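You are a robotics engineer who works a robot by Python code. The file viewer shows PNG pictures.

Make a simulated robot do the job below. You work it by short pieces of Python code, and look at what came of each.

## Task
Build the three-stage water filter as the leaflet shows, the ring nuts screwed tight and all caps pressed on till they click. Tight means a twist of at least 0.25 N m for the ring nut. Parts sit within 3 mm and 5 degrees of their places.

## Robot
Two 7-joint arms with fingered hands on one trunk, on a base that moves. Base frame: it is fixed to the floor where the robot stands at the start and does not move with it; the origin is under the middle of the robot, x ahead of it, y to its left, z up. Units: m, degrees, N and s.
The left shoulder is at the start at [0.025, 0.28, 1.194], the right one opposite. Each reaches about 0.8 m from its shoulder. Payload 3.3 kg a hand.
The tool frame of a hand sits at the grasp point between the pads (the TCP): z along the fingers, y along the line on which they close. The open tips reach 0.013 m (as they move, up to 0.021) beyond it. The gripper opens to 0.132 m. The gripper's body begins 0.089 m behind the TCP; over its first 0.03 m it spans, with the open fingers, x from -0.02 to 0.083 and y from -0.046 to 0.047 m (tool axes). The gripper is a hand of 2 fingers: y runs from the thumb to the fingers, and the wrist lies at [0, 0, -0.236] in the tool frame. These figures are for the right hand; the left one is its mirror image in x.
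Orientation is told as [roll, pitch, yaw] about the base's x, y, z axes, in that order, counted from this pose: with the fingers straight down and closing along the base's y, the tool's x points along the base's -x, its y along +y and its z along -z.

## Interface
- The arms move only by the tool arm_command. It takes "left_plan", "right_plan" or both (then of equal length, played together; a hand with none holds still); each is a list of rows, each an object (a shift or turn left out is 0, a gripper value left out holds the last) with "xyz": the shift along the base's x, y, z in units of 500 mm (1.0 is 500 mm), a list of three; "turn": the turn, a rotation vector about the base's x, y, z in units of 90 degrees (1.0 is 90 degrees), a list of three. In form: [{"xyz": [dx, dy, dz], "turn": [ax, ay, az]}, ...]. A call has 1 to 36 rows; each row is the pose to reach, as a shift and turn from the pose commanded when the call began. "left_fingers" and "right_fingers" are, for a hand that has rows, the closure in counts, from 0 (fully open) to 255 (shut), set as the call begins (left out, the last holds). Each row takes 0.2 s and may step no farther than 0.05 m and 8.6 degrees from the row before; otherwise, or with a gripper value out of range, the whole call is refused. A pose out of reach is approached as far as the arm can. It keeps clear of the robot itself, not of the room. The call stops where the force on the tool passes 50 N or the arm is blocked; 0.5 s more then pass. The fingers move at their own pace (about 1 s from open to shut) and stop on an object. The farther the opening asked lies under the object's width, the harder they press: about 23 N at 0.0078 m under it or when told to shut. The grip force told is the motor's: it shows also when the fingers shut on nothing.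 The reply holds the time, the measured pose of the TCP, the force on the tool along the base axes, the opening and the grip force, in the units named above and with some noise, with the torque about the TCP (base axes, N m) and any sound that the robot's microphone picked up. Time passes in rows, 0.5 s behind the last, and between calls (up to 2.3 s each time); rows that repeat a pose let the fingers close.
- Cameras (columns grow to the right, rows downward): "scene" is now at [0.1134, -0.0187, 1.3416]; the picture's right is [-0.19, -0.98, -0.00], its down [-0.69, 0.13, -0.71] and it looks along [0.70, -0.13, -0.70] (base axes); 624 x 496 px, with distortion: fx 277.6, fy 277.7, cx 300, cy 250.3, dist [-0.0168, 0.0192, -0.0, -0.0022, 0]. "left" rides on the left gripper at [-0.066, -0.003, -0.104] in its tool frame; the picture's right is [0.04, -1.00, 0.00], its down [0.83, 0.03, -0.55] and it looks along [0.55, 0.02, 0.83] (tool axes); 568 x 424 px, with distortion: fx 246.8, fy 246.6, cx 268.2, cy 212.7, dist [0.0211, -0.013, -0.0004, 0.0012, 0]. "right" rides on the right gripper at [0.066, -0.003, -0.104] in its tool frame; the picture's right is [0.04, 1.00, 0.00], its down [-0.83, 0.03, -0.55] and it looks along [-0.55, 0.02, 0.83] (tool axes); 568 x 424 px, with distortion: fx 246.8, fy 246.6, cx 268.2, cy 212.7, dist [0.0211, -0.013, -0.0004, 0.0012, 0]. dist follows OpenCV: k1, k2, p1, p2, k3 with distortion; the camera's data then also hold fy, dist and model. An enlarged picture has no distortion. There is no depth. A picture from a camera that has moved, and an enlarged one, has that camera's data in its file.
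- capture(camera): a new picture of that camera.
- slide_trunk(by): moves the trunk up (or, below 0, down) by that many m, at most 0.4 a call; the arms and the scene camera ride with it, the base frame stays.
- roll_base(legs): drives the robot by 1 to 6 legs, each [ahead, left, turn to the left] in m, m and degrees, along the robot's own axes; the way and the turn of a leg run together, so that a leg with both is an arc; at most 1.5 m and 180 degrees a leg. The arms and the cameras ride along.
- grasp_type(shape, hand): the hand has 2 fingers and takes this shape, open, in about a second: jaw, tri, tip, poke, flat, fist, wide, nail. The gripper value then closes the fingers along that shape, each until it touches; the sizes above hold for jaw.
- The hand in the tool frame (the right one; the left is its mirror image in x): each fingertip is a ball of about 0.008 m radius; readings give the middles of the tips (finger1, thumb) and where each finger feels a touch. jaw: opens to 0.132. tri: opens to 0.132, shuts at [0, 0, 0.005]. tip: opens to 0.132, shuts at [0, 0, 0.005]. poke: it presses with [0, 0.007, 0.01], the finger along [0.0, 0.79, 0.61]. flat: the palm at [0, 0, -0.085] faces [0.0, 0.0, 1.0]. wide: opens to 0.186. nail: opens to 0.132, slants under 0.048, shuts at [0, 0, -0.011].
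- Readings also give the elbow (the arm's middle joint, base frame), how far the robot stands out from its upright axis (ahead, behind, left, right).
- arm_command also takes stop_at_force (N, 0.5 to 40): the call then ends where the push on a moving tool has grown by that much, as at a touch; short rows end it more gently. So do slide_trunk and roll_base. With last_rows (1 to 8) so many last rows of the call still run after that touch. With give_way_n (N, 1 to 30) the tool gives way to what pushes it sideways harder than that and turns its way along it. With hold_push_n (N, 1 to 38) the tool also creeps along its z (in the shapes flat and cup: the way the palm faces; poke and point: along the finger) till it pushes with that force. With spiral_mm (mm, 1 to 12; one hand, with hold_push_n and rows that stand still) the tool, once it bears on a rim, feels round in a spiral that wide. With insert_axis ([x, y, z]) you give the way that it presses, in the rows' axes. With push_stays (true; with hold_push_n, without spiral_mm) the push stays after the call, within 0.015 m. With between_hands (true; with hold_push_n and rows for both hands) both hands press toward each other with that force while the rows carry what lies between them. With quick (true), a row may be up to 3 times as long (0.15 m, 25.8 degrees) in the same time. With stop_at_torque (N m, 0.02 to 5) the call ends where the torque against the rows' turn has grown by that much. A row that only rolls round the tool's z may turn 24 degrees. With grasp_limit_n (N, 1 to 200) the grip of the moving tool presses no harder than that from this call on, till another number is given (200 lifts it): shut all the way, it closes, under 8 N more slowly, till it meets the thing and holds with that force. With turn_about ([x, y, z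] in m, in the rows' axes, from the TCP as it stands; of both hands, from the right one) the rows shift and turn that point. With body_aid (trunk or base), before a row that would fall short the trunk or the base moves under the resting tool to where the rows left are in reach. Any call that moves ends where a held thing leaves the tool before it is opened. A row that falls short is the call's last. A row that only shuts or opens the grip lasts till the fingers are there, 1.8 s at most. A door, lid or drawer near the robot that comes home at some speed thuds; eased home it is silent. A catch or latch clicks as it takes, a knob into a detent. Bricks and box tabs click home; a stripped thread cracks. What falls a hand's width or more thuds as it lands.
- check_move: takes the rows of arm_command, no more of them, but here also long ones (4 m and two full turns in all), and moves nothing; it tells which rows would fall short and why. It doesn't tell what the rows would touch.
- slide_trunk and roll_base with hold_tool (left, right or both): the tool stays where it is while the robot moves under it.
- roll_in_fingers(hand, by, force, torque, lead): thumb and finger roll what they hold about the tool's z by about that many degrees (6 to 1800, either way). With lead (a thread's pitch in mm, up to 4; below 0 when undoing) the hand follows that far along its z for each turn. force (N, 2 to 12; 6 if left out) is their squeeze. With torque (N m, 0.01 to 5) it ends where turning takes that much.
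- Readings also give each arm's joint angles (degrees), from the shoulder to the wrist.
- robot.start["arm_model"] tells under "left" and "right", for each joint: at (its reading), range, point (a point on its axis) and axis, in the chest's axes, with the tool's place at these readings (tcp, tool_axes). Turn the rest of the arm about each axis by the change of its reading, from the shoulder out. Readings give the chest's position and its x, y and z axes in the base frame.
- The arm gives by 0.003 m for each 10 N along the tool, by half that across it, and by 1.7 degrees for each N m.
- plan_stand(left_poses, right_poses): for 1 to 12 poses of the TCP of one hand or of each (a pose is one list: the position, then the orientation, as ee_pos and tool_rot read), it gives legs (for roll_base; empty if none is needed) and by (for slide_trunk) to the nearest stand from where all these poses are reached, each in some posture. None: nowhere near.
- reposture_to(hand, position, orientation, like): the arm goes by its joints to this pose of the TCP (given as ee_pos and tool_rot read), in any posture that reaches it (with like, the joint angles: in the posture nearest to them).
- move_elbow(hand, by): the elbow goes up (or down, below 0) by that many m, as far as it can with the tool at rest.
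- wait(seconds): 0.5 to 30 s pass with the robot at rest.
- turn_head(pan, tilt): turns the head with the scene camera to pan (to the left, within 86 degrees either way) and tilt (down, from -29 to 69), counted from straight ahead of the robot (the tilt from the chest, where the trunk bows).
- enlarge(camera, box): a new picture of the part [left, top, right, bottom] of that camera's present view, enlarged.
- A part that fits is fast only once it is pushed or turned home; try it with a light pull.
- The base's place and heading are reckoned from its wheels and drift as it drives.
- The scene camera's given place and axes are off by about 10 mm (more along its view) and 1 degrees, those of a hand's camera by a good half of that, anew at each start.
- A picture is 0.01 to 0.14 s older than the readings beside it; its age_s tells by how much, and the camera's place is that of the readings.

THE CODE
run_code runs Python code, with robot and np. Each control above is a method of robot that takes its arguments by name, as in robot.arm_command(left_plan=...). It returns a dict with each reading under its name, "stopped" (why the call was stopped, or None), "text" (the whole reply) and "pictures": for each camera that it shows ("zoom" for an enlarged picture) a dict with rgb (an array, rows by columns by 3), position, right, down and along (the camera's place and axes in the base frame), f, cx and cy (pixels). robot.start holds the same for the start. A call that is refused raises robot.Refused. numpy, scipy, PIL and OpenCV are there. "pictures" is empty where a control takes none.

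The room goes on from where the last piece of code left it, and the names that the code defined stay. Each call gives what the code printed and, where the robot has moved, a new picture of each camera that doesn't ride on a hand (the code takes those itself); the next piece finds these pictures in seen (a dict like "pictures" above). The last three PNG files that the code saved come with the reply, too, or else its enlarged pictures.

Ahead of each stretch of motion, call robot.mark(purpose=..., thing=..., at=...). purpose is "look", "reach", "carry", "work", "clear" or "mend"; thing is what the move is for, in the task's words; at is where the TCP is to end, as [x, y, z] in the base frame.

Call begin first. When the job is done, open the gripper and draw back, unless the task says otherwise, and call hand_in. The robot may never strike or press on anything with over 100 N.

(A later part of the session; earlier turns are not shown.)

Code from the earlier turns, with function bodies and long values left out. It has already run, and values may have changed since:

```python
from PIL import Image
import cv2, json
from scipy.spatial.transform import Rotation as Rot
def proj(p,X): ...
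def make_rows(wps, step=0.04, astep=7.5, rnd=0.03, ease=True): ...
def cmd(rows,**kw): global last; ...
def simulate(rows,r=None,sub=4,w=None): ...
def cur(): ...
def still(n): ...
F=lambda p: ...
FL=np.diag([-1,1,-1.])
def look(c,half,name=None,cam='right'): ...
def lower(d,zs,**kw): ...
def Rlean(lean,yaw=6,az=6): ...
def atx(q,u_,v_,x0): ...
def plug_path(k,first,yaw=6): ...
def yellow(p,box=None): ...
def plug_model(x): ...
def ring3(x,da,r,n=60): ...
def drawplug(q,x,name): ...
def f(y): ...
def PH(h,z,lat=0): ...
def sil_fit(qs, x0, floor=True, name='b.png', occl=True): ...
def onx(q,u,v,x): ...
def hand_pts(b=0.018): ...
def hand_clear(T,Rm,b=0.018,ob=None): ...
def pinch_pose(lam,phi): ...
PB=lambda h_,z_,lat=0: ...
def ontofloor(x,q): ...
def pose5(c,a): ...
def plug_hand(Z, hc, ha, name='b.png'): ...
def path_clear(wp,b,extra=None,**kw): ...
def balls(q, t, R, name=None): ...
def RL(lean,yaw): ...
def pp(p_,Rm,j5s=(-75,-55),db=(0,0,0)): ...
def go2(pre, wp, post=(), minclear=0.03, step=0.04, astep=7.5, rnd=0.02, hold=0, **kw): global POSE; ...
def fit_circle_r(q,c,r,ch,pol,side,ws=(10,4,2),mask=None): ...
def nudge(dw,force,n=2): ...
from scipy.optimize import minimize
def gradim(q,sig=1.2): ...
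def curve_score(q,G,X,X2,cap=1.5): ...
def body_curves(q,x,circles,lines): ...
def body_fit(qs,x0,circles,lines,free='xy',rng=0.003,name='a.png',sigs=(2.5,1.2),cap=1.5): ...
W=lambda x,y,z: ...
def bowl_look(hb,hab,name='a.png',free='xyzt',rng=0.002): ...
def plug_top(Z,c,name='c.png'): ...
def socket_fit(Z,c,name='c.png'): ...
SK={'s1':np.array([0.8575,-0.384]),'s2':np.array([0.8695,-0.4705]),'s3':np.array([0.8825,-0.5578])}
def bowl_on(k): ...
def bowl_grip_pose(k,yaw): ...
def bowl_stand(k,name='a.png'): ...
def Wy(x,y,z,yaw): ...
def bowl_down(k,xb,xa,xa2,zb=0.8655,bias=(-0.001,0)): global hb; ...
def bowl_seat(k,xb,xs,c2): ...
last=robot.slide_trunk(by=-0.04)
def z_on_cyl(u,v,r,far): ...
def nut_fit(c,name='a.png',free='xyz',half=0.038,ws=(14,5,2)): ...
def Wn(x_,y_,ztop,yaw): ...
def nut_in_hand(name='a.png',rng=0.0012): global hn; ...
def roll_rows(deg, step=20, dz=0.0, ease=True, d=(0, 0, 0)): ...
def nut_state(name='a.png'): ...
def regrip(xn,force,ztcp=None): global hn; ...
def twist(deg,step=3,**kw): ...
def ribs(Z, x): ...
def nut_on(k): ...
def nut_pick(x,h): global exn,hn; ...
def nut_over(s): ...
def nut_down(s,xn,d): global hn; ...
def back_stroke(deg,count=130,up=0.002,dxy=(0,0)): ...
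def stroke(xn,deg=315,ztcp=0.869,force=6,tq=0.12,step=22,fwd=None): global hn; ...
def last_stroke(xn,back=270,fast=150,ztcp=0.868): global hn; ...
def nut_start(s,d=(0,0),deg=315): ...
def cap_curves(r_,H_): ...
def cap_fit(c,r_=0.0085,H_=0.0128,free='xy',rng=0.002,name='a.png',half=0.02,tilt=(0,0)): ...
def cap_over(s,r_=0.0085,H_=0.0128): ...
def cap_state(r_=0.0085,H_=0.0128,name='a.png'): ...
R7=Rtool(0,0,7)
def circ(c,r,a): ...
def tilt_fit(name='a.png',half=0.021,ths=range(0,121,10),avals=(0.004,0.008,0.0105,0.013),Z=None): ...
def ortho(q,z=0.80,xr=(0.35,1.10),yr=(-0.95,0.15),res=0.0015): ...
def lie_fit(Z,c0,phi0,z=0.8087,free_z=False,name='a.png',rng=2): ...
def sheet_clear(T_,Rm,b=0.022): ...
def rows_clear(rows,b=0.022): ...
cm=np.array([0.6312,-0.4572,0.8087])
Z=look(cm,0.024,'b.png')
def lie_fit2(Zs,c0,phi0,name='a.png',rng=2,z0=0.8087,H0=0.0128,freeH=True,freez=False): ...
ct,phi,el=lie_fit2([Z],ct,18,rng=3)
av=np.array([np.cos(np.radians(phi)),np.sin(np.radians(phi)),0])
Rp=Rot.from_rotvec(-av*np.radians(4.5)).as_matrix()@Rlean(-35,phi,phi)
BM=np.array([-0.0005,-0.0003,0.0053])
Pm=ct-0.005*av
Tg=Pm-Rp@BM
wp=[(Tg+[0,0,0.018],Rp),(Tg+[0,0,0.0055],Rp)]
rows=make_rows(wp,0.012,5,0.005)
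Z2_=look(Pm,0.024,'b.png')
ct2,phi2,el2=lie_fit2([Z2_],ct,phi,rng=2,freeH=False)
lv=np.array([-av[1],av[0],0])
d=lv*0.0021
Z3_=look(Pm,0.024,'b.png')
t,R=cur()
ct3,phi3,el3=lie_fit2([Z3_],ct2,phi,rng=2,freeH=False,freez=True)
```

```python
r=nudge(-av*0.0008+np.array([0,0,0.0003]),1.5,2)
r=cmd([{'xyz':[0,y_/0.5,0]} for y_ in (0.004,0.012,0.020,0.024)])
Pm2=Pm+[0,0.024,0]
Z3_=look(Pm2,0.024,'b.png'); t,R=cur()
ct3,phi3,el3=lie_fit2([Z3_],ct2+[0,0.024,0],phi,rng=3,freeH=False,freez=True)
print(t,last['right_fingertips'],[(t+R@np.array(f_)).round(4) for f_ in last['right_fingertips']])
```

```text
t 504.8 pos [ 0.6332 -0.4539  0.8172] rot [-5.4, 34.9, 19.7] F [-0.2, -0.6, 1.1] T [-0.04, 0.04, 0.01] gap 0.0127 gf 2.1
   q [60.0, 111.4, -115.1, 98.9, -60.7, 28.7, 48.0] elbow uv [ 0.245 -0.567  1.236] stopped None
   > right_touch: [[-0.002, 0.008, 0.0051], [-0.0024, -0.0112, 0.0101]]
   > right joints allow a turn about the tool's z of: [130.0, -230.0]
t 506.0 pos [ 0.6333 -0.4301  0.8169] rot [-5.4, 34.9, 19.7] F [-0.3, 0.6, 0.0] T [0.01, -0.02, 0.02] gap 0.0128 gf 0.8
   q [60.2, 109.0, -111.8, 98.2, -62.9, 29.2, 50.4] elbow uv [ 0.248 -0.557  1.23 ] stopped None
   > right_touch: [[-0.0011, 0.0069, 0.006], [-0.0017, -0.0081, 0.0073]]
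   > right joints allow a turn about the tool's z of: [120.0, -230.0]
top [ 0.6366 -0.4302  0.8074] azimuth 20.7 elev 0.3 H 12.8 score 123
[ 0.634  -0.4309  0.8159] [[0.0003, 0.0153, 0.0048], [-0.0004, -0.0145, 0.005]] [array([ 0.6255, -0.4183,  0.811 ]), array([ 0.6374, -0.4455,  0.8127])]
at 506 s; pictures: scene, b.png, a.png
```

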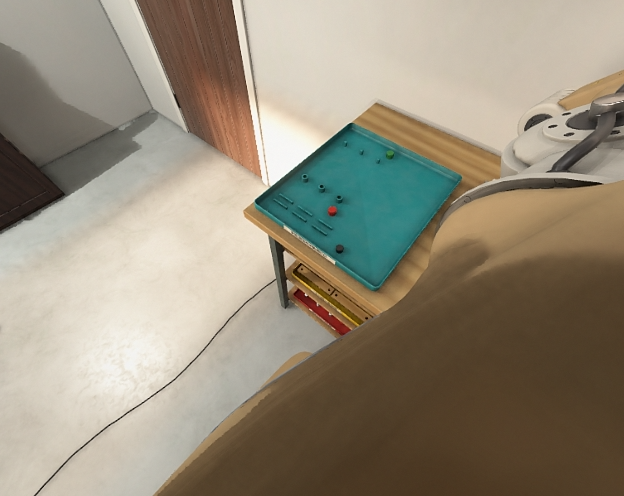

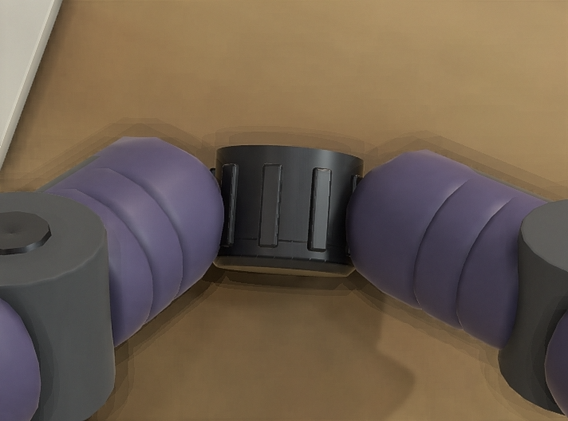

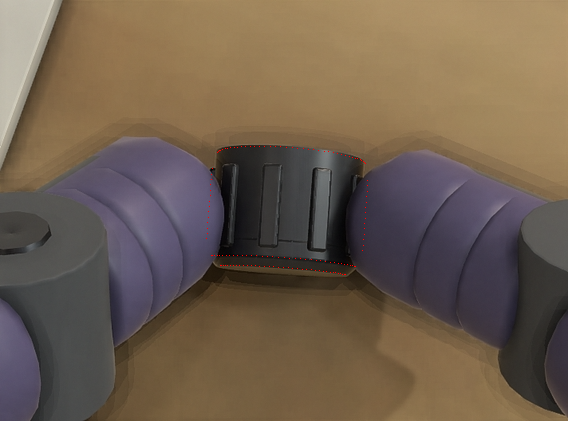

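```python
rv=av*np.radians(4.5)+np.array([0,0,np.radians(-1)])
rows=[{'xyz':[0,0,0]},{'xyz':[0,0,-0.001/0.5],'turn':(rv/(np.pi/2)).tolist()}]+[{'xyz':[0,0,-z_/0.5],'turn':(rv/(np.pi/2)).tolist()} for z_ in (0.0025,0.0035,0.0045,0.0055)]
r=cmd(rows,right_fingers=207,stop_at_force=2)
Z3_=look(Pm2,0.024,'b.png'); t,R=cur()
ct3,phi3,el3=lie_fit2([Z3_],ct3,21,rng=2,freeH=False,freez=True)
print(t,last['right_fingertips'],[(t+R@np.array(f_)).round(4) for f_ in last['right_fingertips']])
print(balls(F(Z3_),t,R,'c.png'),proj(F(Z3_),ct3-0.005*av))
```

```text
t 508.0 pos [ 0.6327 -0.4318  0.8135] rot [-0.3, 35.0, 21.4] F [-0.6, 0.4, 1.7] T [-0.05, 0.0, -0.03] gap 0.0242 gf 0.0
   q [60.6, 110.7, -114.6, 96.9, -58.7, 32.2, 47.4] elbow uv [ 0.245 -0.562  1.234] stopped stopped in row 4 (right hand): the force on the tool changed by as much as was asked; the commanded pose now lies on the row's line, as far along as the tool got
   > right_touch: [[-0.0045, 0.0185, 0.0143], [-0.0058, -0.0227, 0.014]]
   > right joints allow a turn about the tool's z of: [130.0, -230.0]
   > stopped in row 4 (right hand): the force on the tool changed by as much as was asked; the commanded pose now lies on the row's line, as far along as the tool got
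top [ 0.6349 -0.4297  0.8079] azimuth 21.8 elev 1.3 H 12.8 score 138
[ 0.6324 -0.4316  0.8136] [[0.0002, 0.0207, 0.0042], [0.0, -0.021, 0.0048]] [array([ 0.6224, -0.4133,  0.8102]), array([ 0.6375, -0.4522,  0.8098])]
[(array([466.6014, 214.4919]), np.float64(70.2138886604287)), (array([110.5098, 201.8393]), np.float64(69.92821261178732))] [[295.1422 214.5809]]
at 508 s; pictures: scene, b.png, a.png, c.png
```

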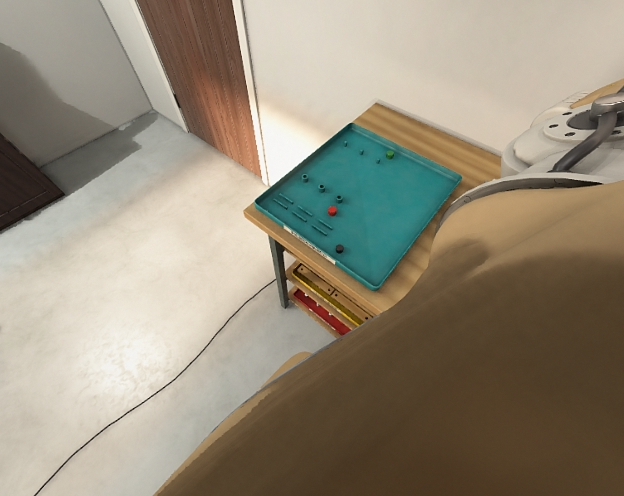

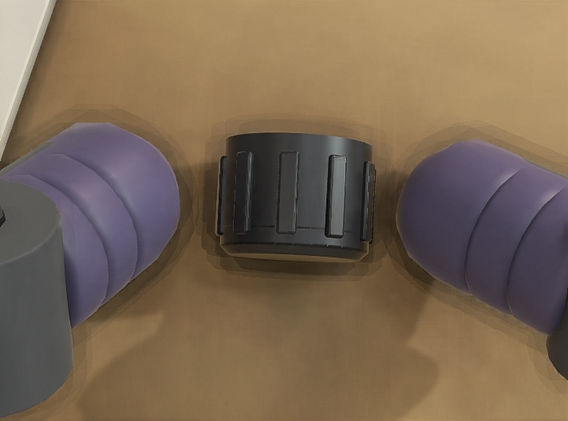

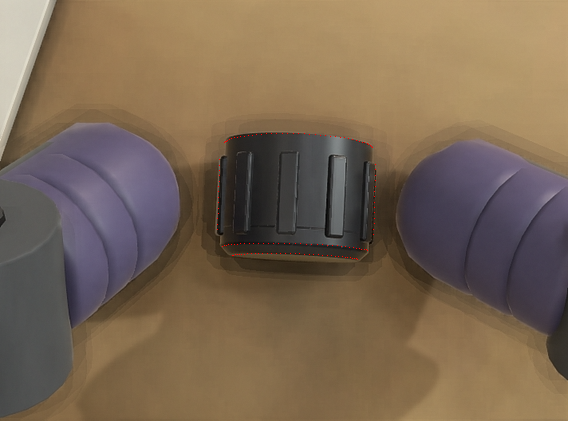

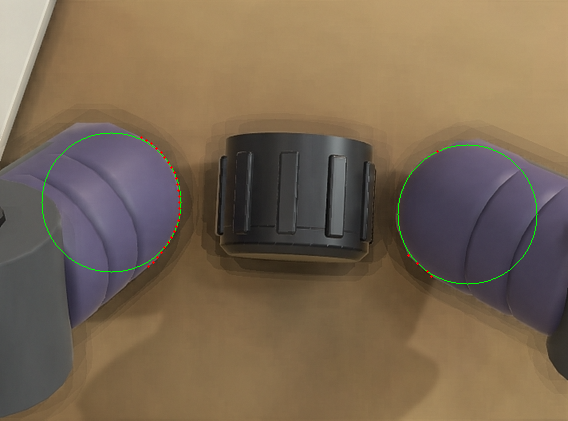

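```python
r=nudge(lv*0.0006+av*0.0004+np.array([0,0,-0.0004]),2,3)
r=cmd([{'xyz':[0,0,0.003/0.5]},{'xyz':[0,0,0.0075/0.5]}])
def held_lie(name='a.png'):
    t,R=cur(); Pb=t+R@BM; Z=look(Pb,0.02); t,R=cur(); Pb=t+R@BM
    c_,ph_,el_=lie_fit2([Z],Pb+0.005*av,21.5,name=name,rng=1,z0=Pb[2]-0.0015,freeH=False,freez=True)
    print('top rel tips: along %.1f side %.1f up %.1f'%tuple(1000*np.array([(c_-Pb)@av,(c_-Pb)@lv,(c_-Pb)[2]]))); return Z
Za=held_lie('a.png')
Zb=held_lie('b.png'); print(last['right_fingertips'])
```

```text
t 509.1 pos [ 0.6334 -0.431   0.8133] rot [-0.3, 35.0, 21.4] F [-0.1, -0.9, 2.7] T [-0.07, 0.0, 0.01] gap 0.0144 gf 1.9
   q [60.7, 110.6, -114.6, 97.0, -58.7, 32.1, 47.6] elbow uv [ 0.245 -0.562  1.234] stopped None
   > right_mean force: [0.2, -0.34, 2.59]
   > right_touch: [[-0.0015, 0.0086, 0.0068], [-0.0029, -0.0124, 0.0104]]
   > right joints allow a turn about the tool's z of: [130.0, -230.0]
t 509.9 pos [ 0.6338 -0.4292  0.8224] rot [-0.2, 34.9, 21.5] F [-0.2, -0.6, 0.3] T [0.0, -0.01, -0.03] gap 0.0131 gf 2.1
   q [60.1, 111.9, -112.5, 98.0, -60.4, 32.1, 47.3] elbow uv [ 0.245 -0.569  1.239] stopped None
   > right_touch: [[-0.0011, 0.0087, 0.0056], [-0.0014, -0.0084, 0.0056]]
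   > right joints allow a turn about the tool's z of: [130.0, -230.0]
top [ 0.6375 -0.4277  0.816 ] azimuth 20.3 elev 1.1 H 12.8 score 130
top rel tips: along 6.0 side 0.7 up -1.2
top [ 0.6374 -0.4278  0.8158] azimuth 20.6 elev 0.4 H 12.8 score 131
top rel tips: along 5.9 side 0.7 up -1.4
[[0.0003, 0.0149, 0.0051], [-0.0001, -0.0145, 0.0043]]
at 510 s; pictures: scene, a.png, b.png
```

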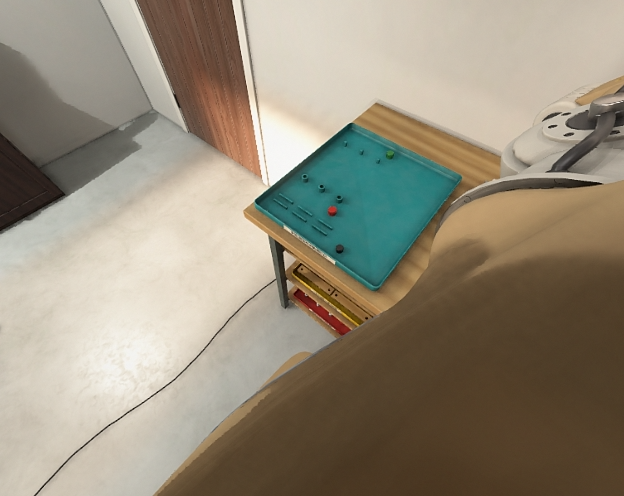

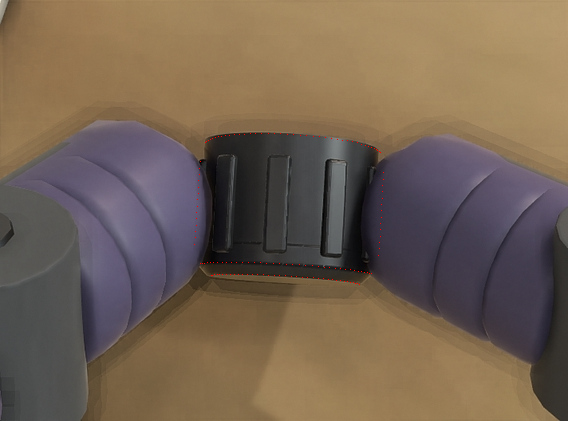

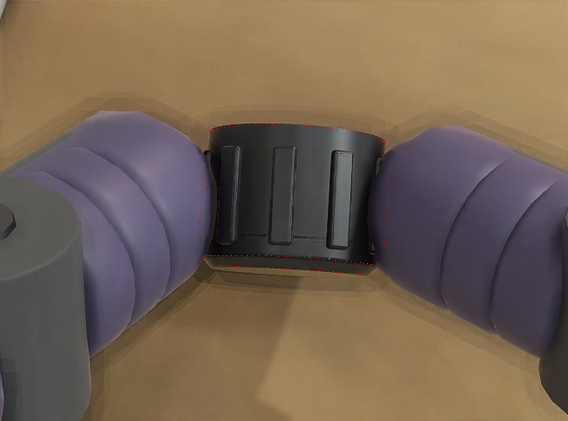

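```python
Zb=held_lie('b.png')
t,R=cur(); res=[]
for (x_,y_) in ((0.70,-0.34),(0.73,-0.335),(0.72,-0.37),(0.75,-0.33)):
  for yw in (20,0,-25,-50):
    for lam in (25,):
        Rm=Rlean(lam,yw,yw); mid=(np.array([0.655,-0.375,0.822]),Rlean(-22,20+(yw-20)*0.2,20+(yw-20)*0.2))
        rows=make_rows([mid,(np.array([x_,y_,0.822]),Rm)],0.04,8,0.02); o=simulate(rows); mc=np.min([a[2] for a in o],0); err=max(a[1] for a in o)
        sc=np.min([sheet_clear(t+np.array(r_['xyz'])*0.5,Rot.from_rotvec(np.array(r_['turn'])*np.pi/2).as_matrix()@R,0.015) for r_ in rows],0)
        print((x_,y_),yw,lam,len(rows),o[-1][0].round(0),'maxj2',round(max(a[0][1] for a in o)),round(err,4),mc.round(3),sc)
```

```text
top [ 0.6374 -0.4279  0.8152] azimuth 20.8 elev 0.1 H 12.8 score 132
top rel tips: along 5.8 side 0.6 up -2.0
(0.7, -0.34) 20 25 9 [  76.  129. -124.  138.  -34.  -47.   59.] maxj2 129 0.0 [ 0.116  0.223 -0.006] [0.041 0.086 0.055 0.005]
(0.7, -0.34) 0 25 9 [  64.  111. -110.  138.  -60.  -48.  113.] maxj2 123 0.0 [0.118 0.232 0.042] [0.059  0.085  0.054  0.0054]
(0.7, -0.34) -25 25 11 [  63.  100. -100.  133.  -81.  -35.  153.] maxj2 122 0.0 [0.12  0.238 0.054] [0.058 0.081 0.051 0.006]
(0.7, -0.34) -50 25 13 [ 37.  97. -72. 124. -82. -20. 172.] maxj2 122 0.0 [0.121 0.24  0.055] [0.057  0.078  0.049  0.0057]
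(0.73, -0.335) 20 25 9 [  74.  128. -120.  132.  -34.  -41.   57.] maxj2 128 0.0 [0.116 0.225 0.002] [0.048 0.086 0.055 0.005]
(0.73, -0.335) 0 25 9 [  66.  114. -110.  132.  -55.  -43.  102.] maxj2 123 0.0 [0.118 0.234 0.044] [0.059  0.085  0.054  0.0054]
(0.73, -0.335) -25 25 11 [  64.  103. -100.  127.  -76.  -33.  142.] maxj2 121 0.0 [0.12  0.239 0.057] [0.058 0.081 0.051 0.006]
(0.73, -0.335) -50 25 13 [ 56.  98. -88. 116. -82. -19. 162.] maxj2 121 0.0 [0.121 0.241 0.058] [0.057  0.078  0.049  0.0057]
(0.72, -0.37) 20 25 9 [  78.  138. -126.  134.  -30.  -40.   45.] maxj2 138 0.0 [ 0.115  0.211 -0.03 ] [0.012 0.086 0.055 0.005]
(0.72, -0.37) 0 25 9 [  69.  123. -118.  135.  -47.  -46.   92.] maxj2 126 0.0 [0.117 0.222 0.015] [0.045  0.085  0.054  0.0054]
(0.72, -0.37) -25 25 11 [  63.  109. -105.  131.  -71.  -37.  140.] maxj2 123 0.0 [0.12  0.232 0.049] [0.058 0.081 0.051 0.006]
(0.72, -0.37) -50 25 13 [  65.  103. -100.  123.  -80.  -23.  163.] maxj2 123 0.0 [0.121 0.236 0.054] [0.057  0.078  0.049  0.0057]
(0.75, -0.33) 20 25 9 [  73.  127. -118.  128.  -34.  -37.   57.] maxj2 127 0.0 [0.116 0.227 0.01 ] [0.058 0.086 0.055 0.005]
(0.75, -0.33) 0 25 9 [  67.  115. -109.  128.  -53.  -40.   97.] maxj2 122 0.0 [0.118 0.236 0.047] [0.059  0.085  0.054  0.0054]
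(0.75, -0.33) -25 25 11 [  65.  104. -100.  122.  -74.  -31.  135.] maxj2 121 0.0 [0.12  0.241 0.061] [0.058 0.081 0.051 0.006]
(0.75, -0.33) -50 25 13 [ 62.  98. -93. 111. -82. -19. 156.] maxj2 121 0.0 [0.121 0.243 0.06 ] [0.057  0.078  0.049  0.0057]
at 510 s; pictures: b.png
```

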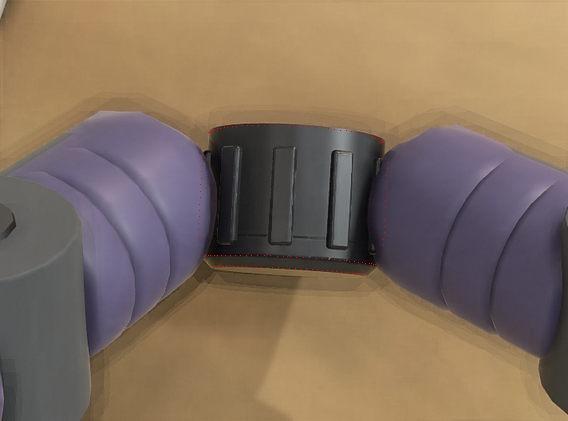

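```python
robot.mark(purpose='mend',thing='stand the second black cap upright on the table',at=[0.73,-0.335,0.815])
Rs=Rlean(30,-12,-12)
wp=[(np.array([0.655,-0.375,0.822]),Rlean(-22,14,14)),(np.array([0.73,-0.335,0.8205]),Rs)]
rows=make_rows(wp,0.04,7.5,0.02); rows_clear(rows,0.015)
r=go2([],wp)
t,R=cur(); Z=look(t+R@BM,0.022,'b.png'); t,R=cur(); print(t,t+R@BM,last['right_fingertips'])
p,x,Z=tilt_fit('a.png',ths=range(-80,-29,10),avals=(0.004,0.006,0.008),Z=Z)
```

```text
[ 0.641 -0.414  0.822] [  62.  114. -110.  101.  -60.   29.   52.] 0.0 [0.121 0.263 0.066] sheet/prop/bowls/table [0.058, 0.082, 0.052, 0.0071]
[ 0.65  -0.388  0.822] [  64.  116. -108.  105.  -59.   23.   59.] 0.0 [0.12  0.255 0.066] sheet/prop/bowls/table [0.068, 0.104, 0.064, 0.0064]
[ 0.66  -0.375  0.822] [  66.  119. -106.  110.  -58.   16.   66.] 0.0 [0.119 0.246 0.063] sheet/prop/bowls/table [0.074, 0.114, 0.077, 0.0059]
[ 0.67  -0.367  0.822] [  67.  121. -105.  115.  -57.    8.   73.] 0.0 [0.119 0.24  0.06 ] sheet/prop/bowls/table [0.079, 0.12, 0.087, 0.0055]
[ 0.679 -0.362  0.822] [  67.  122. -104.  120.  -57.   -1.   79.] 0.0 [0.119 0.237 0.056] sheet/prop/bowls/table [0.084, 0.125, 0.097, 0.0053]
[ 0.689 -0.357  0.821] [  67.  121. -104.  124.  -57.   -9.   86.] 0.0 [0.119 0.238 0.054] sheet/prop/bowls/table [0.08, 0.129, 0.107, 0.0051]
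[ 0.698 -0.352  0.821] [  67.  120. -104.  127.  -57.  -18.   94.] 0.0 [0.12  0.244 0.053] sheet/prop/bowls/table [0.081, 0.134, 0.117, 0.005]
[ 0.707 -0.347  0.821] [  66.  117. -105.  130.  -59.  -27.  103.] 0.0 [0.122 0.255 0.053] sheet/prop/bowls/table [0.085, 0.139, 0.123, 0.0051]
[ 0.717 -0.342  0.821] [  65.  112. -105.  131.  -63.  -36.  115.] 0.0 [0.127 0.274 0.058] sheet/prop/bowls/table [0.092, 0.145, 0.115, 0.0052]
[ 0.726 -0.337  0.821] [  63.  105. -105.  132.  -71.  -43.  130.] 0.0 [0.137 0.304 0.066] sheet/prop/bowls/table [0.101, 0.151, 0.107, 0.0054]
[ 0.73  -0.335  0.82 ] [  62.  101. -105.  131.  -75.  -46.  137.] 0.0 [0.144 0.319 0.07 ] sheet/prop/bowls/table [0.105, 0.153, 0.104, 0.0055]
rows 11 min clear [0.119 0.237 0.053] err 0.0 end q [  62.  101. -105.  131.  -75.  -46.  137.] every row is in reach
t 512.5 pos [ 0.7298 -0.3352  0.8196] rot [0.1, -29.8, -12.0] F [0.3, -0.4, 0.1] T [-0.01, 0.01, 0.02] gap 0.013 gf 1.8
   q [60.2, 102.2, -102.6, 131.8, -74.1, -45.3, 136.4] elbow uv [ 0.255 -0.523  1.214] stopped None
   > right_touch: [[-0.001, 0.0089, 0.0055], [-0.0012, -0.0077, 0.0056]]
   > right joints allow a turn about the tool's z of: [30.0, -300.0]
[ 0.7285 -0.3357  0.82  ] [ 0.7315 -0.3366  0.8157] [[0.0003, 0.0149, 0.0051], [0.0007, -0.0137, 0.0056]]
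tilt -55.0 side 2.2 score 194 | top rel balls [6.1 0.1 2.5] axial 6.4 radial 1.4 | balls [ 0.7313 -0.3357  0.8154] low rim [ 0.7224 -0.3337  0.8126]
at 512 s; pictures: scene, b.png, a.png
```

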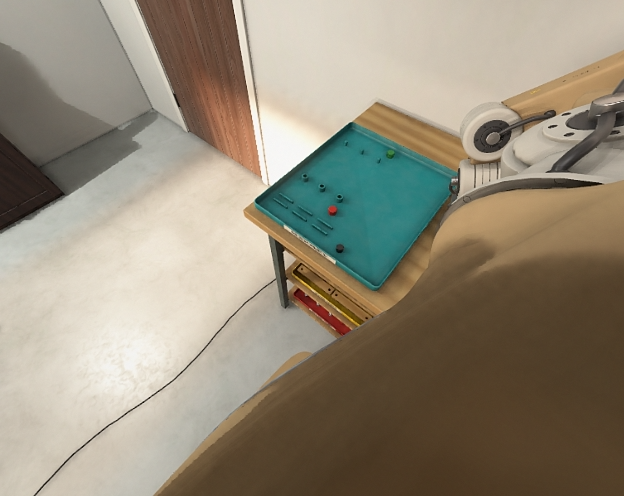

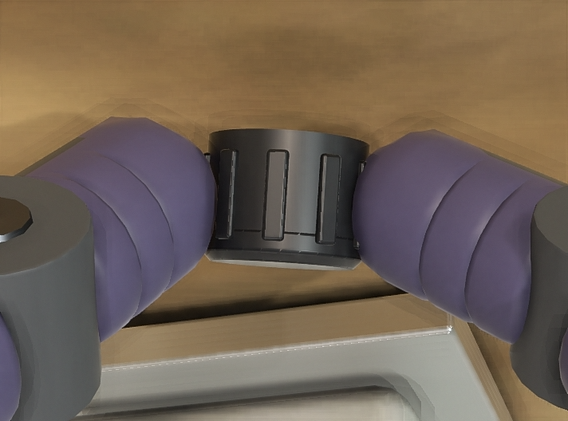

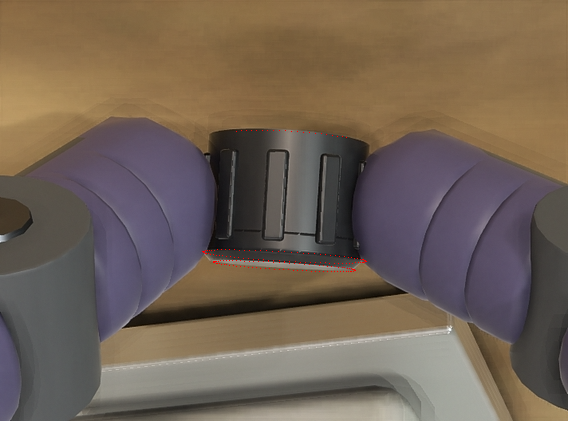

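```python
r=lower([0,0],[0.002,0.0035,0.0045,0.0055,0.0062],stop_at_force=1.0)
r=cmd(still(2),right_fingers=205)
t,R=cur(); Z=look(t+R@BM,0.022,'b.png'); t,R=cur(); Pb=t+R@BM
x,sc=body_fit([F(Z)],np.r_[Pb[0]-0.001,Pb[1],0.8123,0,0],[(-0.0128,0.0085,2,80),(-0.001,0.0085,2,178),(0,0.0075,2,178)],[],'xyz',rng=0.004,name='a.png',cap=4); print(x,sc,Pb)
```

```text
t 513.9 pos [ 0.7284 -0.3357  0.8142] rot [-0.3, -29.9, -11.8] F [0.0, 0.0, 1.8] T [-0.01, 0.0, -0.03] gap 0.013 gf 2.1
   q [59.7, 101.3, -103.5, 130.8, -72.6, -45.8, 135.9] elbow uv [ 0.258 -0.521  1.213] stopped stopped in row 5 (right hand): the force on the tool changed by as much as was asked; the commanded pose now lies on the row's line, as far along as the tool got
   > right_touch: [[-0.0011, 0.0086, 0.0058], [-0.0004, -0.0085, 0.0051]]
   > right joints allow a turn about the tool's z of: [30.0, -300.0]
   > stopped in row 5 (right hand): the force on the tool changed by as much as was asked; the commanded pose now lies on the row's line, as far along as the tool got
t 515.1 pos [ 0.7286 -0.3359  0.8141] rot [-0.3, -29.9, -11.8] F [0.0, -0.1, 0.6] T [-0.03, -0.02, 0.02] gap 0.0271 gf 0.1
   q [59.7, 101.3, -103.5, 130.8, -72.6, -45.8, 135.9] elbow uv [ 0.259 -0.52   1.214] stopped None
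   > right_mean force: [0.16, 0.24, 0.64]
   > right_touch: [[0.0049, 0.0205, 0.015], -]
   > right joints allow a turn about the tool's z of: [30.0, -300.0]
[ 0.7304 -0.3346  0.8134  0.      0.    ] 206.551480965441 [ 0.7334 -0.3365  0.8103]
at 515 s; pictures: scene, b.png, a.png
```

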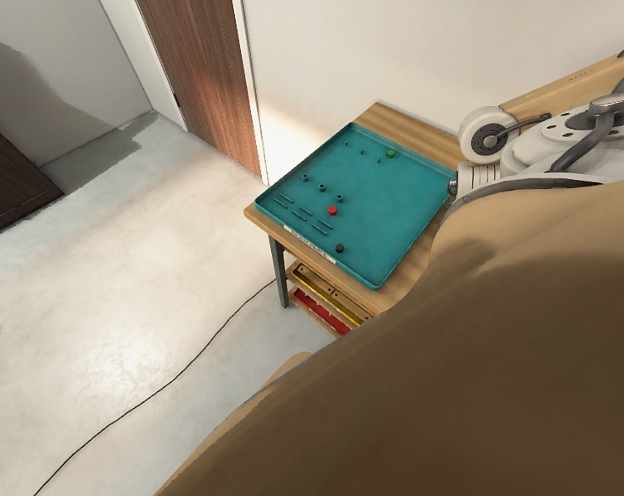

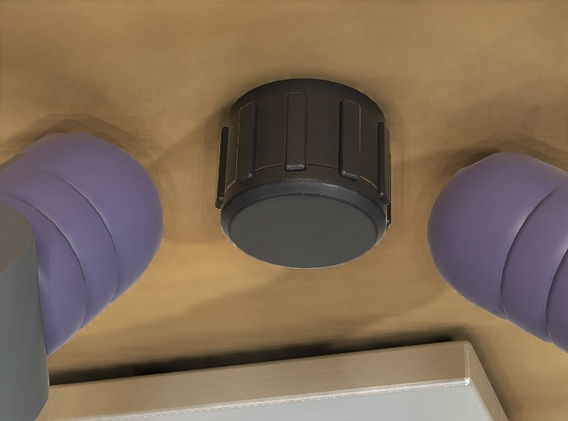

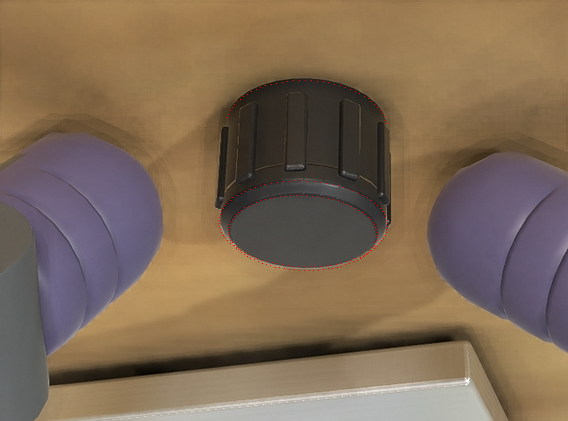

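```python
robot.mark(purpose='reach',thing='second black cap',at=[0.730,-0.3346,0.815])
cx_=np.array([0.7300,-0.3346,0.8130])
wp=[(np.array([0.7285,-0.335,0.8185]),Rlean(20,-6,-6)),(np.array([0.7298,-0.3346,0.8185]),R7)]
rows=make_rows(wp,0.04,7.5,0.02); rows_clear(rows,0.021)
r=go2([],wp)
x,h,Z=cap_fit(cx_,free='xyz',rng=0.003)
t,R=cur(); print(last['right_fingertips'])
bl=balls(F(Z),t,R,'b.png'); print(bl)
print('cap axis at ball height',proj(F(Z),np.r_[x[:2],t[2]-0.005]))
```

```text
[ 0.73  -0.335  0.816] [  61.  107. -104.  131.  -65.  -42.  123.] 0.0 [0.133 0.295 0.062] sheet/prop/bowls/table [0.099, 0.148, 0.104, 0.0007]
[ 0.729 -0.335  0.818] [  63.  114. -104.  129.  -57.  -34.  107.] 0.0 [0.123 0.265 0.056] sheet/prop/bowls/table [0.092, 0.146, 0.104, 0.0019]
[ 0.729 -0.335  0.818] [  64.  118. -104.  125.  -53.  -24.   95.] 0.0 [0.119 0.25  0.055] sheet/prop/bowls/table [0.092, 0.144, 0.103, 0.0021]
[ 0.729 -0.335  0.818] [  65.  119. -103.  120.  -52.  -14.   86.] 0.0 [0.118 0.244 0.059] sheet/prop/bowls/table [0.096, 0.143, 0.091, 0.0019]
[ 0.73  -0.335  0.818] [  65.  119. -102.  114.  -52.   -4.   78.] 0.0 [0.117 0.244 0.065] sheet/prop/bowls/table [0.106, 0.142, 0.074, 0.0016]
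[ 0.73  -0.335  0.818] [  64.  119. -102.  112.  -52.   -0.   75.] 0.0 [0.117 0.246 0.069] sheet/prop/bowls/table [0.111, 0.142, 0.068, 0.0015]
rows 6 min clear [0.117 0.244 0.055] err 0.0 end q [  64.  119. -102.  112.  -52.   -0.   75.] every row is in reach
t 516.8 pos [ 0.7284 -0.3347  0.819 ] rot [0.6, -0.1, 7.0] F [0.6, 0.1, -0.1] T [0.02, -0.01, 0.02] gap 0.0263 gf 0.0
   q [62.7, 119.2, -101.1, 112.4, -50.6, -0.3, 75.0] elbow uv [ 0.227 -0.592  1.252] stopped None
   > right joints allow a turn about the tool's z of: [100.0, -250.0]
cap top [ 0.7292 -0.3347  0.8129] [0. 0.] 165 in tool [ 0.0009 -0.0004 -0.0056] TCP [ 0.7282 -0.3344  0.8184]
[[-0.0003, 0.0211, 0.005], [-0.0007, -0.021, 0.0043]]
[(array([510.5775, 233.456 ]), np.float64(85.59168568141136)), (array([ 61.9088, 213.6402]), np.float64(86.0271656946327))]
cap axis at ball height [[285.0256 226.114 ]]
at 517 s; pictures: scene, a.png, b.png
```

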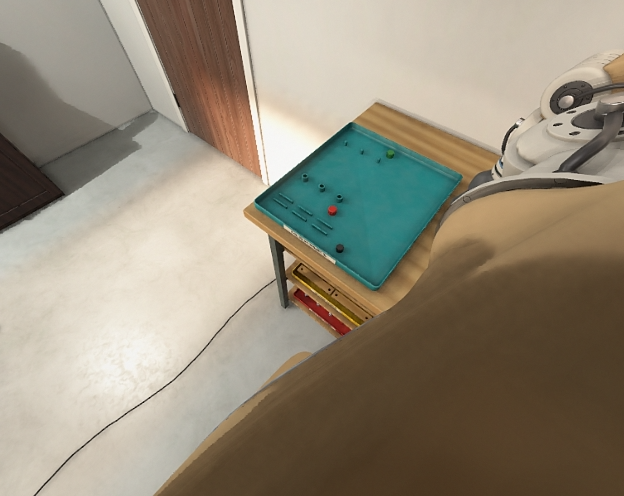

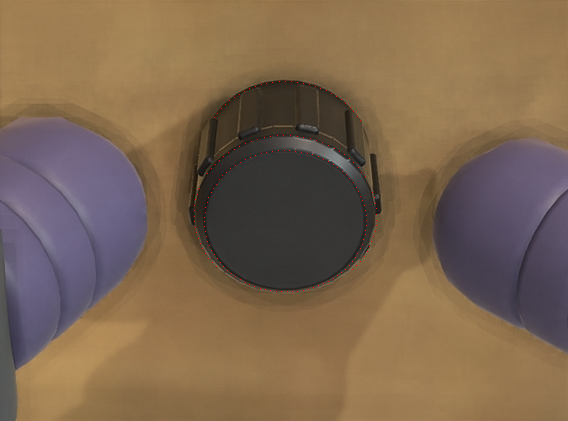

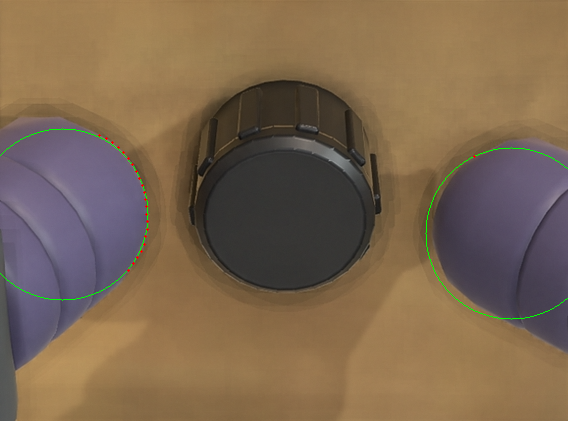

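```python
r=lower(R@FL@np.array([0.0003,-0.0003,0]),[0.003,0.0044])
x,h,Z=cap_fit(x[:3],free='xy',rng=0.002)
t,R=cur()
assert abs(h[0]-0.0005)<0.002 and abs(h[1])<0.002 and abs(h[2]+0.0012)<0.002
r=nudge(R@FL@np.array([np.clip(h[0]-0.0005,-0.001,0.001),np.clip(h[1],-0.001,0.001),0]),3,3)
robot.mark(purpose='carry',thing='second black cap onto the second bowl',at=[0.8695,-0.4705,0.964])
r=cmd([{'xyz':[0,0,0.005/0.5]},{'xyz':[0,0,0.015/0.5]},{'xyz':[0,0,0.028/0.5]}])
hn=FL@np.array([0.0005,0,-0.0012])
xc,Z=cap_state()
```

```text
t 517.5 pos [ 0.7288 -0.3344  0.8148] rot [0.4, 0.1, 7.0] F [-0.3, -0.6, 0.3] T [0.02, 0.06, -0.01] gap 0.0263 gf 0.1
   q [62.7, 118.4, -102.0, 111.8, -49.9, -0.6, 75.1] elbow uv [ 0.231 -0.592  1.25 ] stopped None
   > right joints allow a turn about the tool's z of: [100.0, -250.0]
cap top [ 0.7285 -0.3357  0.8129] [0. 0.] 163 in tool [ 0.0007 -0.0001 -0.001 ] TCP [ 0.7277 -0.3357  0.8138]
t 518.8 pos [ 0.7288 -0.3343  0.8149] rot [0.4, 0.0, 7.0] F [-0.7, -0.1, -0.1] T [0.0, 0.01, 0.0] gap 0.0131 gf 3.2
   q [62.7, 118.4, -102.0, 111.8, -49.9, -0.6, 75.1] elbow uv [ 0.231 -0.592  1.25 ] stopped None
   > right_mean force: [0.38, -0.18, -0.23]
   > right_touch: [[-0.0002, 0.0086, 0.005], [-0.0003, -0.0085, 0.0039]]
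   > right joints allow a turn about the tool's z of: [100.0, -250.0]
t 519.8 pos [ 0.729  -0.3364  0.8446] rot [0.4, 0.0, 7.0] F [-0.1, 0.1, 0.0] T [0.02, 0.06, 0.01] gap 0.013 gf 2.7
   q [62.8, 122.2, -95.6, 114.5, -56.0, 1.6, 75.4] elbow uv [ 0.219 -0.604  1.261] stopped None
   > right_touch: [[-0.0001, 0.0091, 0.0047], [-0.0008, -0.0087, 0.0043]]
   > right joints allow a turn about the tool's z of: [100.0, -250.0]
TCP [ 0.729  -0.3362  0.8436] cap top [ 0.7299 -0.3353  0.8424] tilt [-0.9 -0.1] in tool [ 0.001   0.0008 -0.0012] [[-0.0001, 0.015, 0.0046], [0.0003, -0.0147, 0.005]]
at 520 s; pictures: scene, b.png, a.png
```

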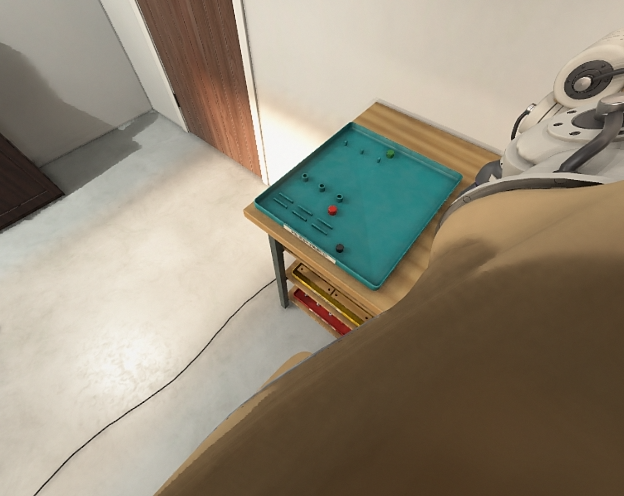

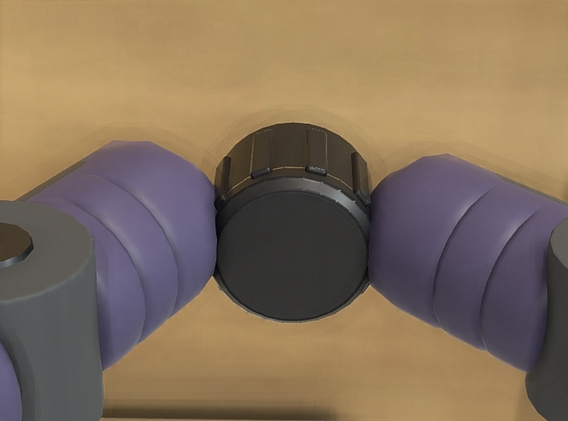

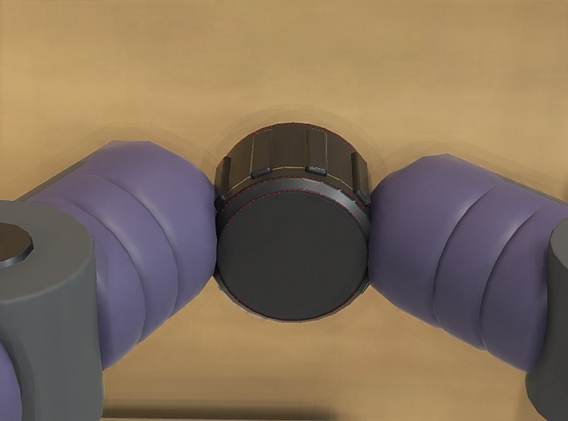

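```python
t,R=cur(); hn=R.T@(xc[:3]-t); print(hn)
s=SK['s2']
wp=[Wn(0.748,-0.365,0.885,7),Wn(0.785,-0.42,0.935,7),Wn(s[0]-0.052,s[1]+0.012,0.964,7),Wn(s[0]-0.028,s[1]+0.002,0.977,7),Wn(s[0],s[1],0.974,7)]
print(path_clear(wp,0.015,extra=[np.r_[hn+np.array([0,0,0.0128]),0.0085]],step=0.04,astep=7.5,rnd=0.02))
r=go2([],wp)
xc,bot,xn_,xa=cap_over(s)
```

```text
[-0.001   0.0008  0.0012]
{'part-s2': (0.0105, 6), 's2': (0.0102, 6), 's2k': (0.0065, 7), 'part-s2k': (0.0042, 7)}
rows 8 min clear [0.052 0.158 0.083] err 0.0 end q [ 44. 130. -89.  70. -63.  39.  34.] every row is in reach
t 521.9 pos [ 0.8708 -0.4698  0.9762] rot [-0.1, 0.2, 7.1] F [0.4, -0.2, -0.2] T [0.01, -0.02, 0.02] gap 0.013 gf 2.6
   q [43.0, 129.3, -88.5, 69.5, -62.1, 39.8, 34.2] elbow uv [ 0.203 -0.596  1.322] stopped None
   > right_touch: [[0.0001, 0.0095, 0.0056], [-0.0002, -0.0087, 0.0039]]
   > right joints allow a turn about the tool's z of: [150.0, -290.0]
cap top [ 0.8721 -0.4689  0.9745] tilt [-0.6  0.9] bottom [ 0.8719 -0.4691  0.9617] in tool [ 0.0011  0.0007 -0.0012] | nipple [ 0.8716 -0.4725] plug [ 0.8703 -0.4717  0.9313] 0.18 | d [-0.0003 -0.0034]
at 522 s; pictures: scene, a.png, b.png
```

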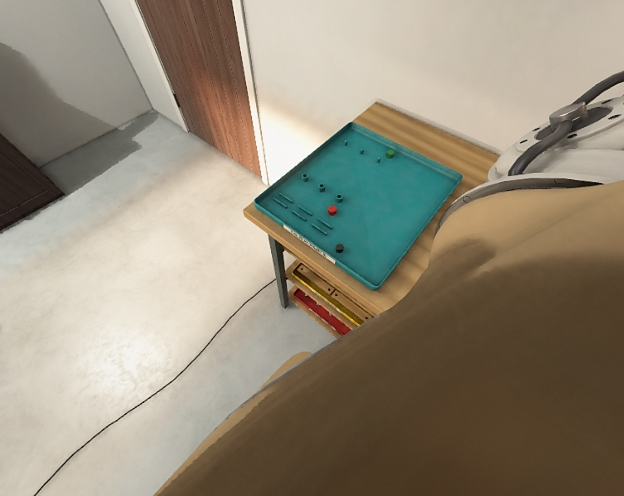

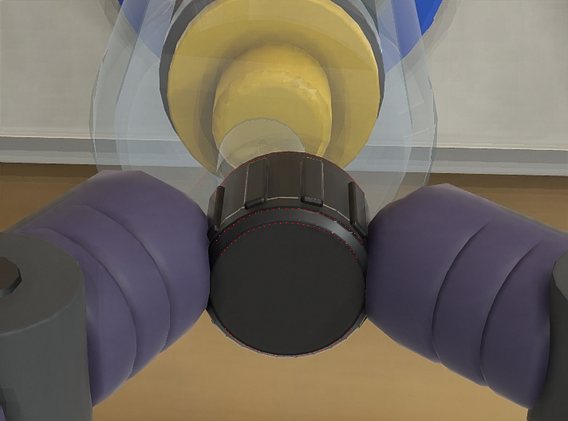

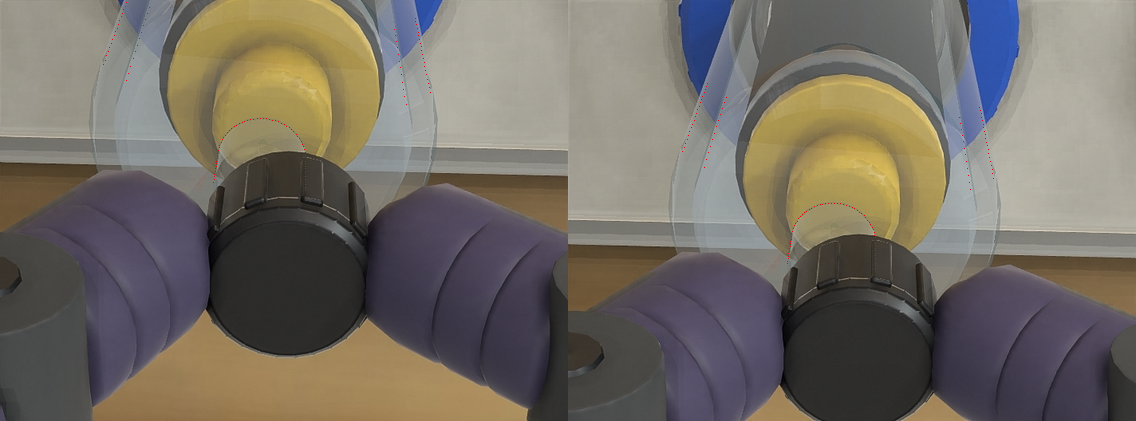

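```python
r=lower([-0.0005,-0.0033],[0.0015,0.003])
xc,bot,xn_,xa=cap_over(s)
```

```text
t 522.5 pos [ 0.8695 -0.4718  0.972 ] rot [-0.2, 0.1, 7.0] F [0.1, 0.2, 0.2] T [-0.01, 0.0, 0.02] gap 0.013 gf 3.0
   q [44.1, 129.6, -89.5, 70.1, -61.7, 38.9, 34.3] elbow uv [ 0.203 -0.599  1.321] stopped None
   > right_touch: [[0.0003, 0.0087, 0.0049], [0.0004, -0.0078, 0.0042]]
   > right joints allow a turn about the tool's z of: [150.0, -290.0]
cap top [ 0.8698 -0.4713  0.9707] tilt [-0.7  1. ] bottom [ 0.8696 -0.4714  0.9579] in tool [ 0.0011  0.0007 -0.0012] | nipple [ 0.8696 -0.4713] plug [ 0.8692 -0.4701  0.9311] 0.21 | d [-0.      0.0002]
at 523 s; pictures: scene, a.png, b.png
```

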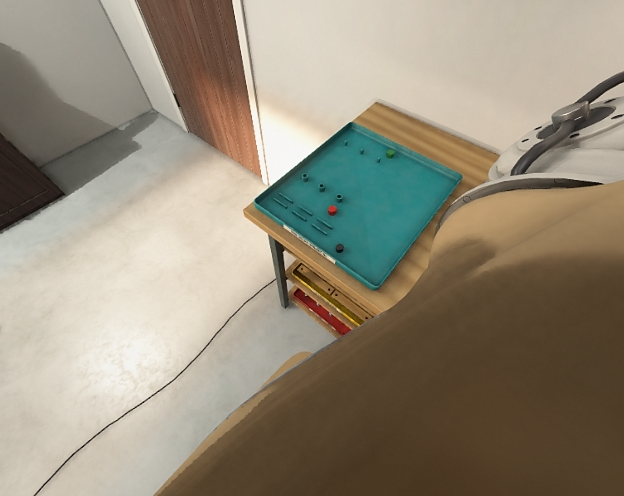

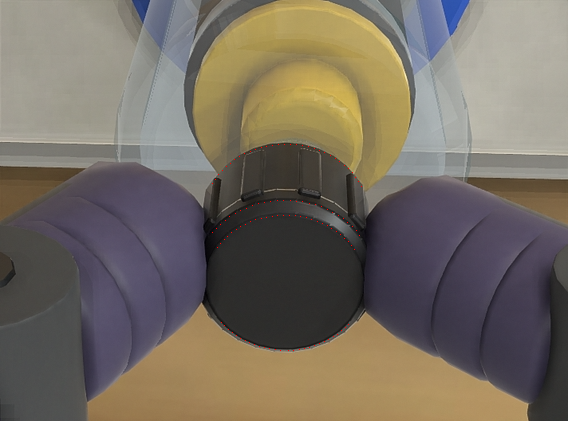

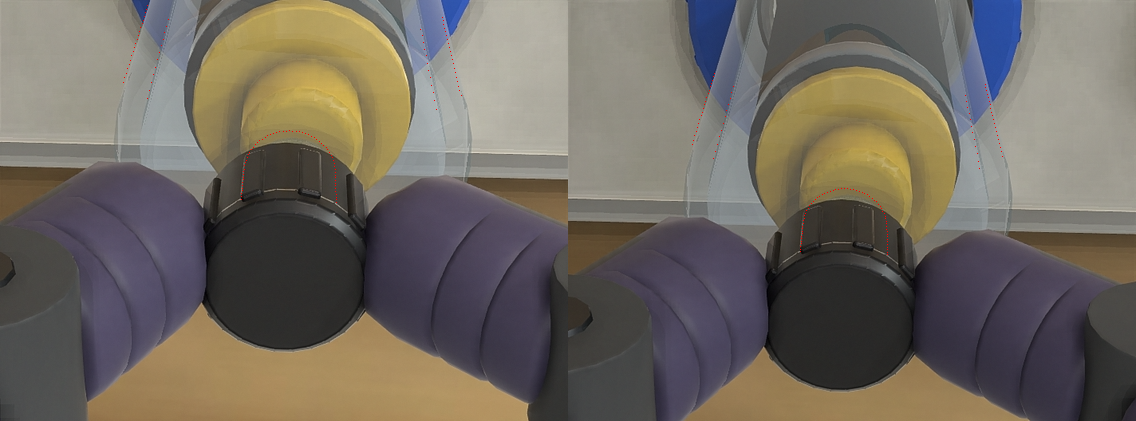

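```python
r=lower([0.0002,0.0001],[0.003,0.006,0.0075,0.0085],stop_at_force=1.5)
xc,Z=cap_state()
assert abs(np.degrees(xc[3:])).max()<8 and xc[2]<0.9645
r=cmd([{'xyz':[0,0,0]},{'xyz':[0,0,0.002/0.5]},{'xyz':[0.0002/0.5,0.0004/0.5,0.009/0.5]},{'xyz':[0.0004/0.5,0.0008/0.5,0.0148/0.5]}],right_fingers=210)
def cap_seat(s,z0=0.962,r_=0.0085,H_=0.0128,free='xyz'):
    t,R=cur(); Z=look([s[0],s[1],z0-0.005],0.022,'b.png'); t,R=cur(); q=F(Z)
    xc,sc=body_fit([q],np.r_[s[0],s[1],z0,0,0],cap_curves(r_,H_),[],free,rng=0.003,name='a.png',cap=4)
    h=FL@R.T@(xc[:3]-t); print('cap top',xc[:3],np.degrees(xc[3:]).round(1),'TCP',t,'in tool',h.round(4),last['right_fingertips']); return xc,h
xc,h=cap_seat(s)
```

```text
t 523.6 pos [ 0.8692 -0.4736  0.9628] rot [-0.3, 0.0, 6.9] F [0.1, 0.1, 1.2] T [0.0, 0.02, 0.01] gap 0.013 gf 3.4
   q [45.5, 129.1, -90.7, 70.5, -61.1, 37.8, 34.8] elbow uv [ 0.202 -0.598  1.317] stopped None
   > right_touch: [[0.0003, 0.0089, 0.0052], [0.0002, -0.0074, 0.004]]
   > right joints allow a turn about the tool's z of: [150.0, -290.0]
TCP [ 0.8689 -0.4724  0.9628] cap top [ 0.87   -0.4716  0.9616] tilt [ 0.4 -2. ] in tool [ 0.0012  0.0007 -0.0012] [[-0.0001, 0.015, 0.0046], [0.0006, -0.0146, 0.0047]]
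t 526.2 pos [ 0.8676 -0.4716  0.9763] rot [-0.3, 0.0, 6.9] F [-0.5, -0.9, 0.3] T [0.0, 0.01, 0.0] gap 0.0223 gf 0.0
   q [43.4, 130.3, -88.6, 70.6, -62.2, 39.3, 34.3] elbow uv [ 0.201 -0.598  1.324] stopped None
   > right joints allow a turn about the tool's z of: [150.0, -290.0]
cap top [ 0.87   -0.4719  0.963 ] [0. 0.] TCP [ 0.8679 -0.4722  0.9769] in tool [ 0.0021  0.0001 -0.0139] [[0.0005, 0.019, 0.0052], [-0.0005, -0.0206, 0.0047]]
at 526 s; pictures: scene, b.png, a.png
```

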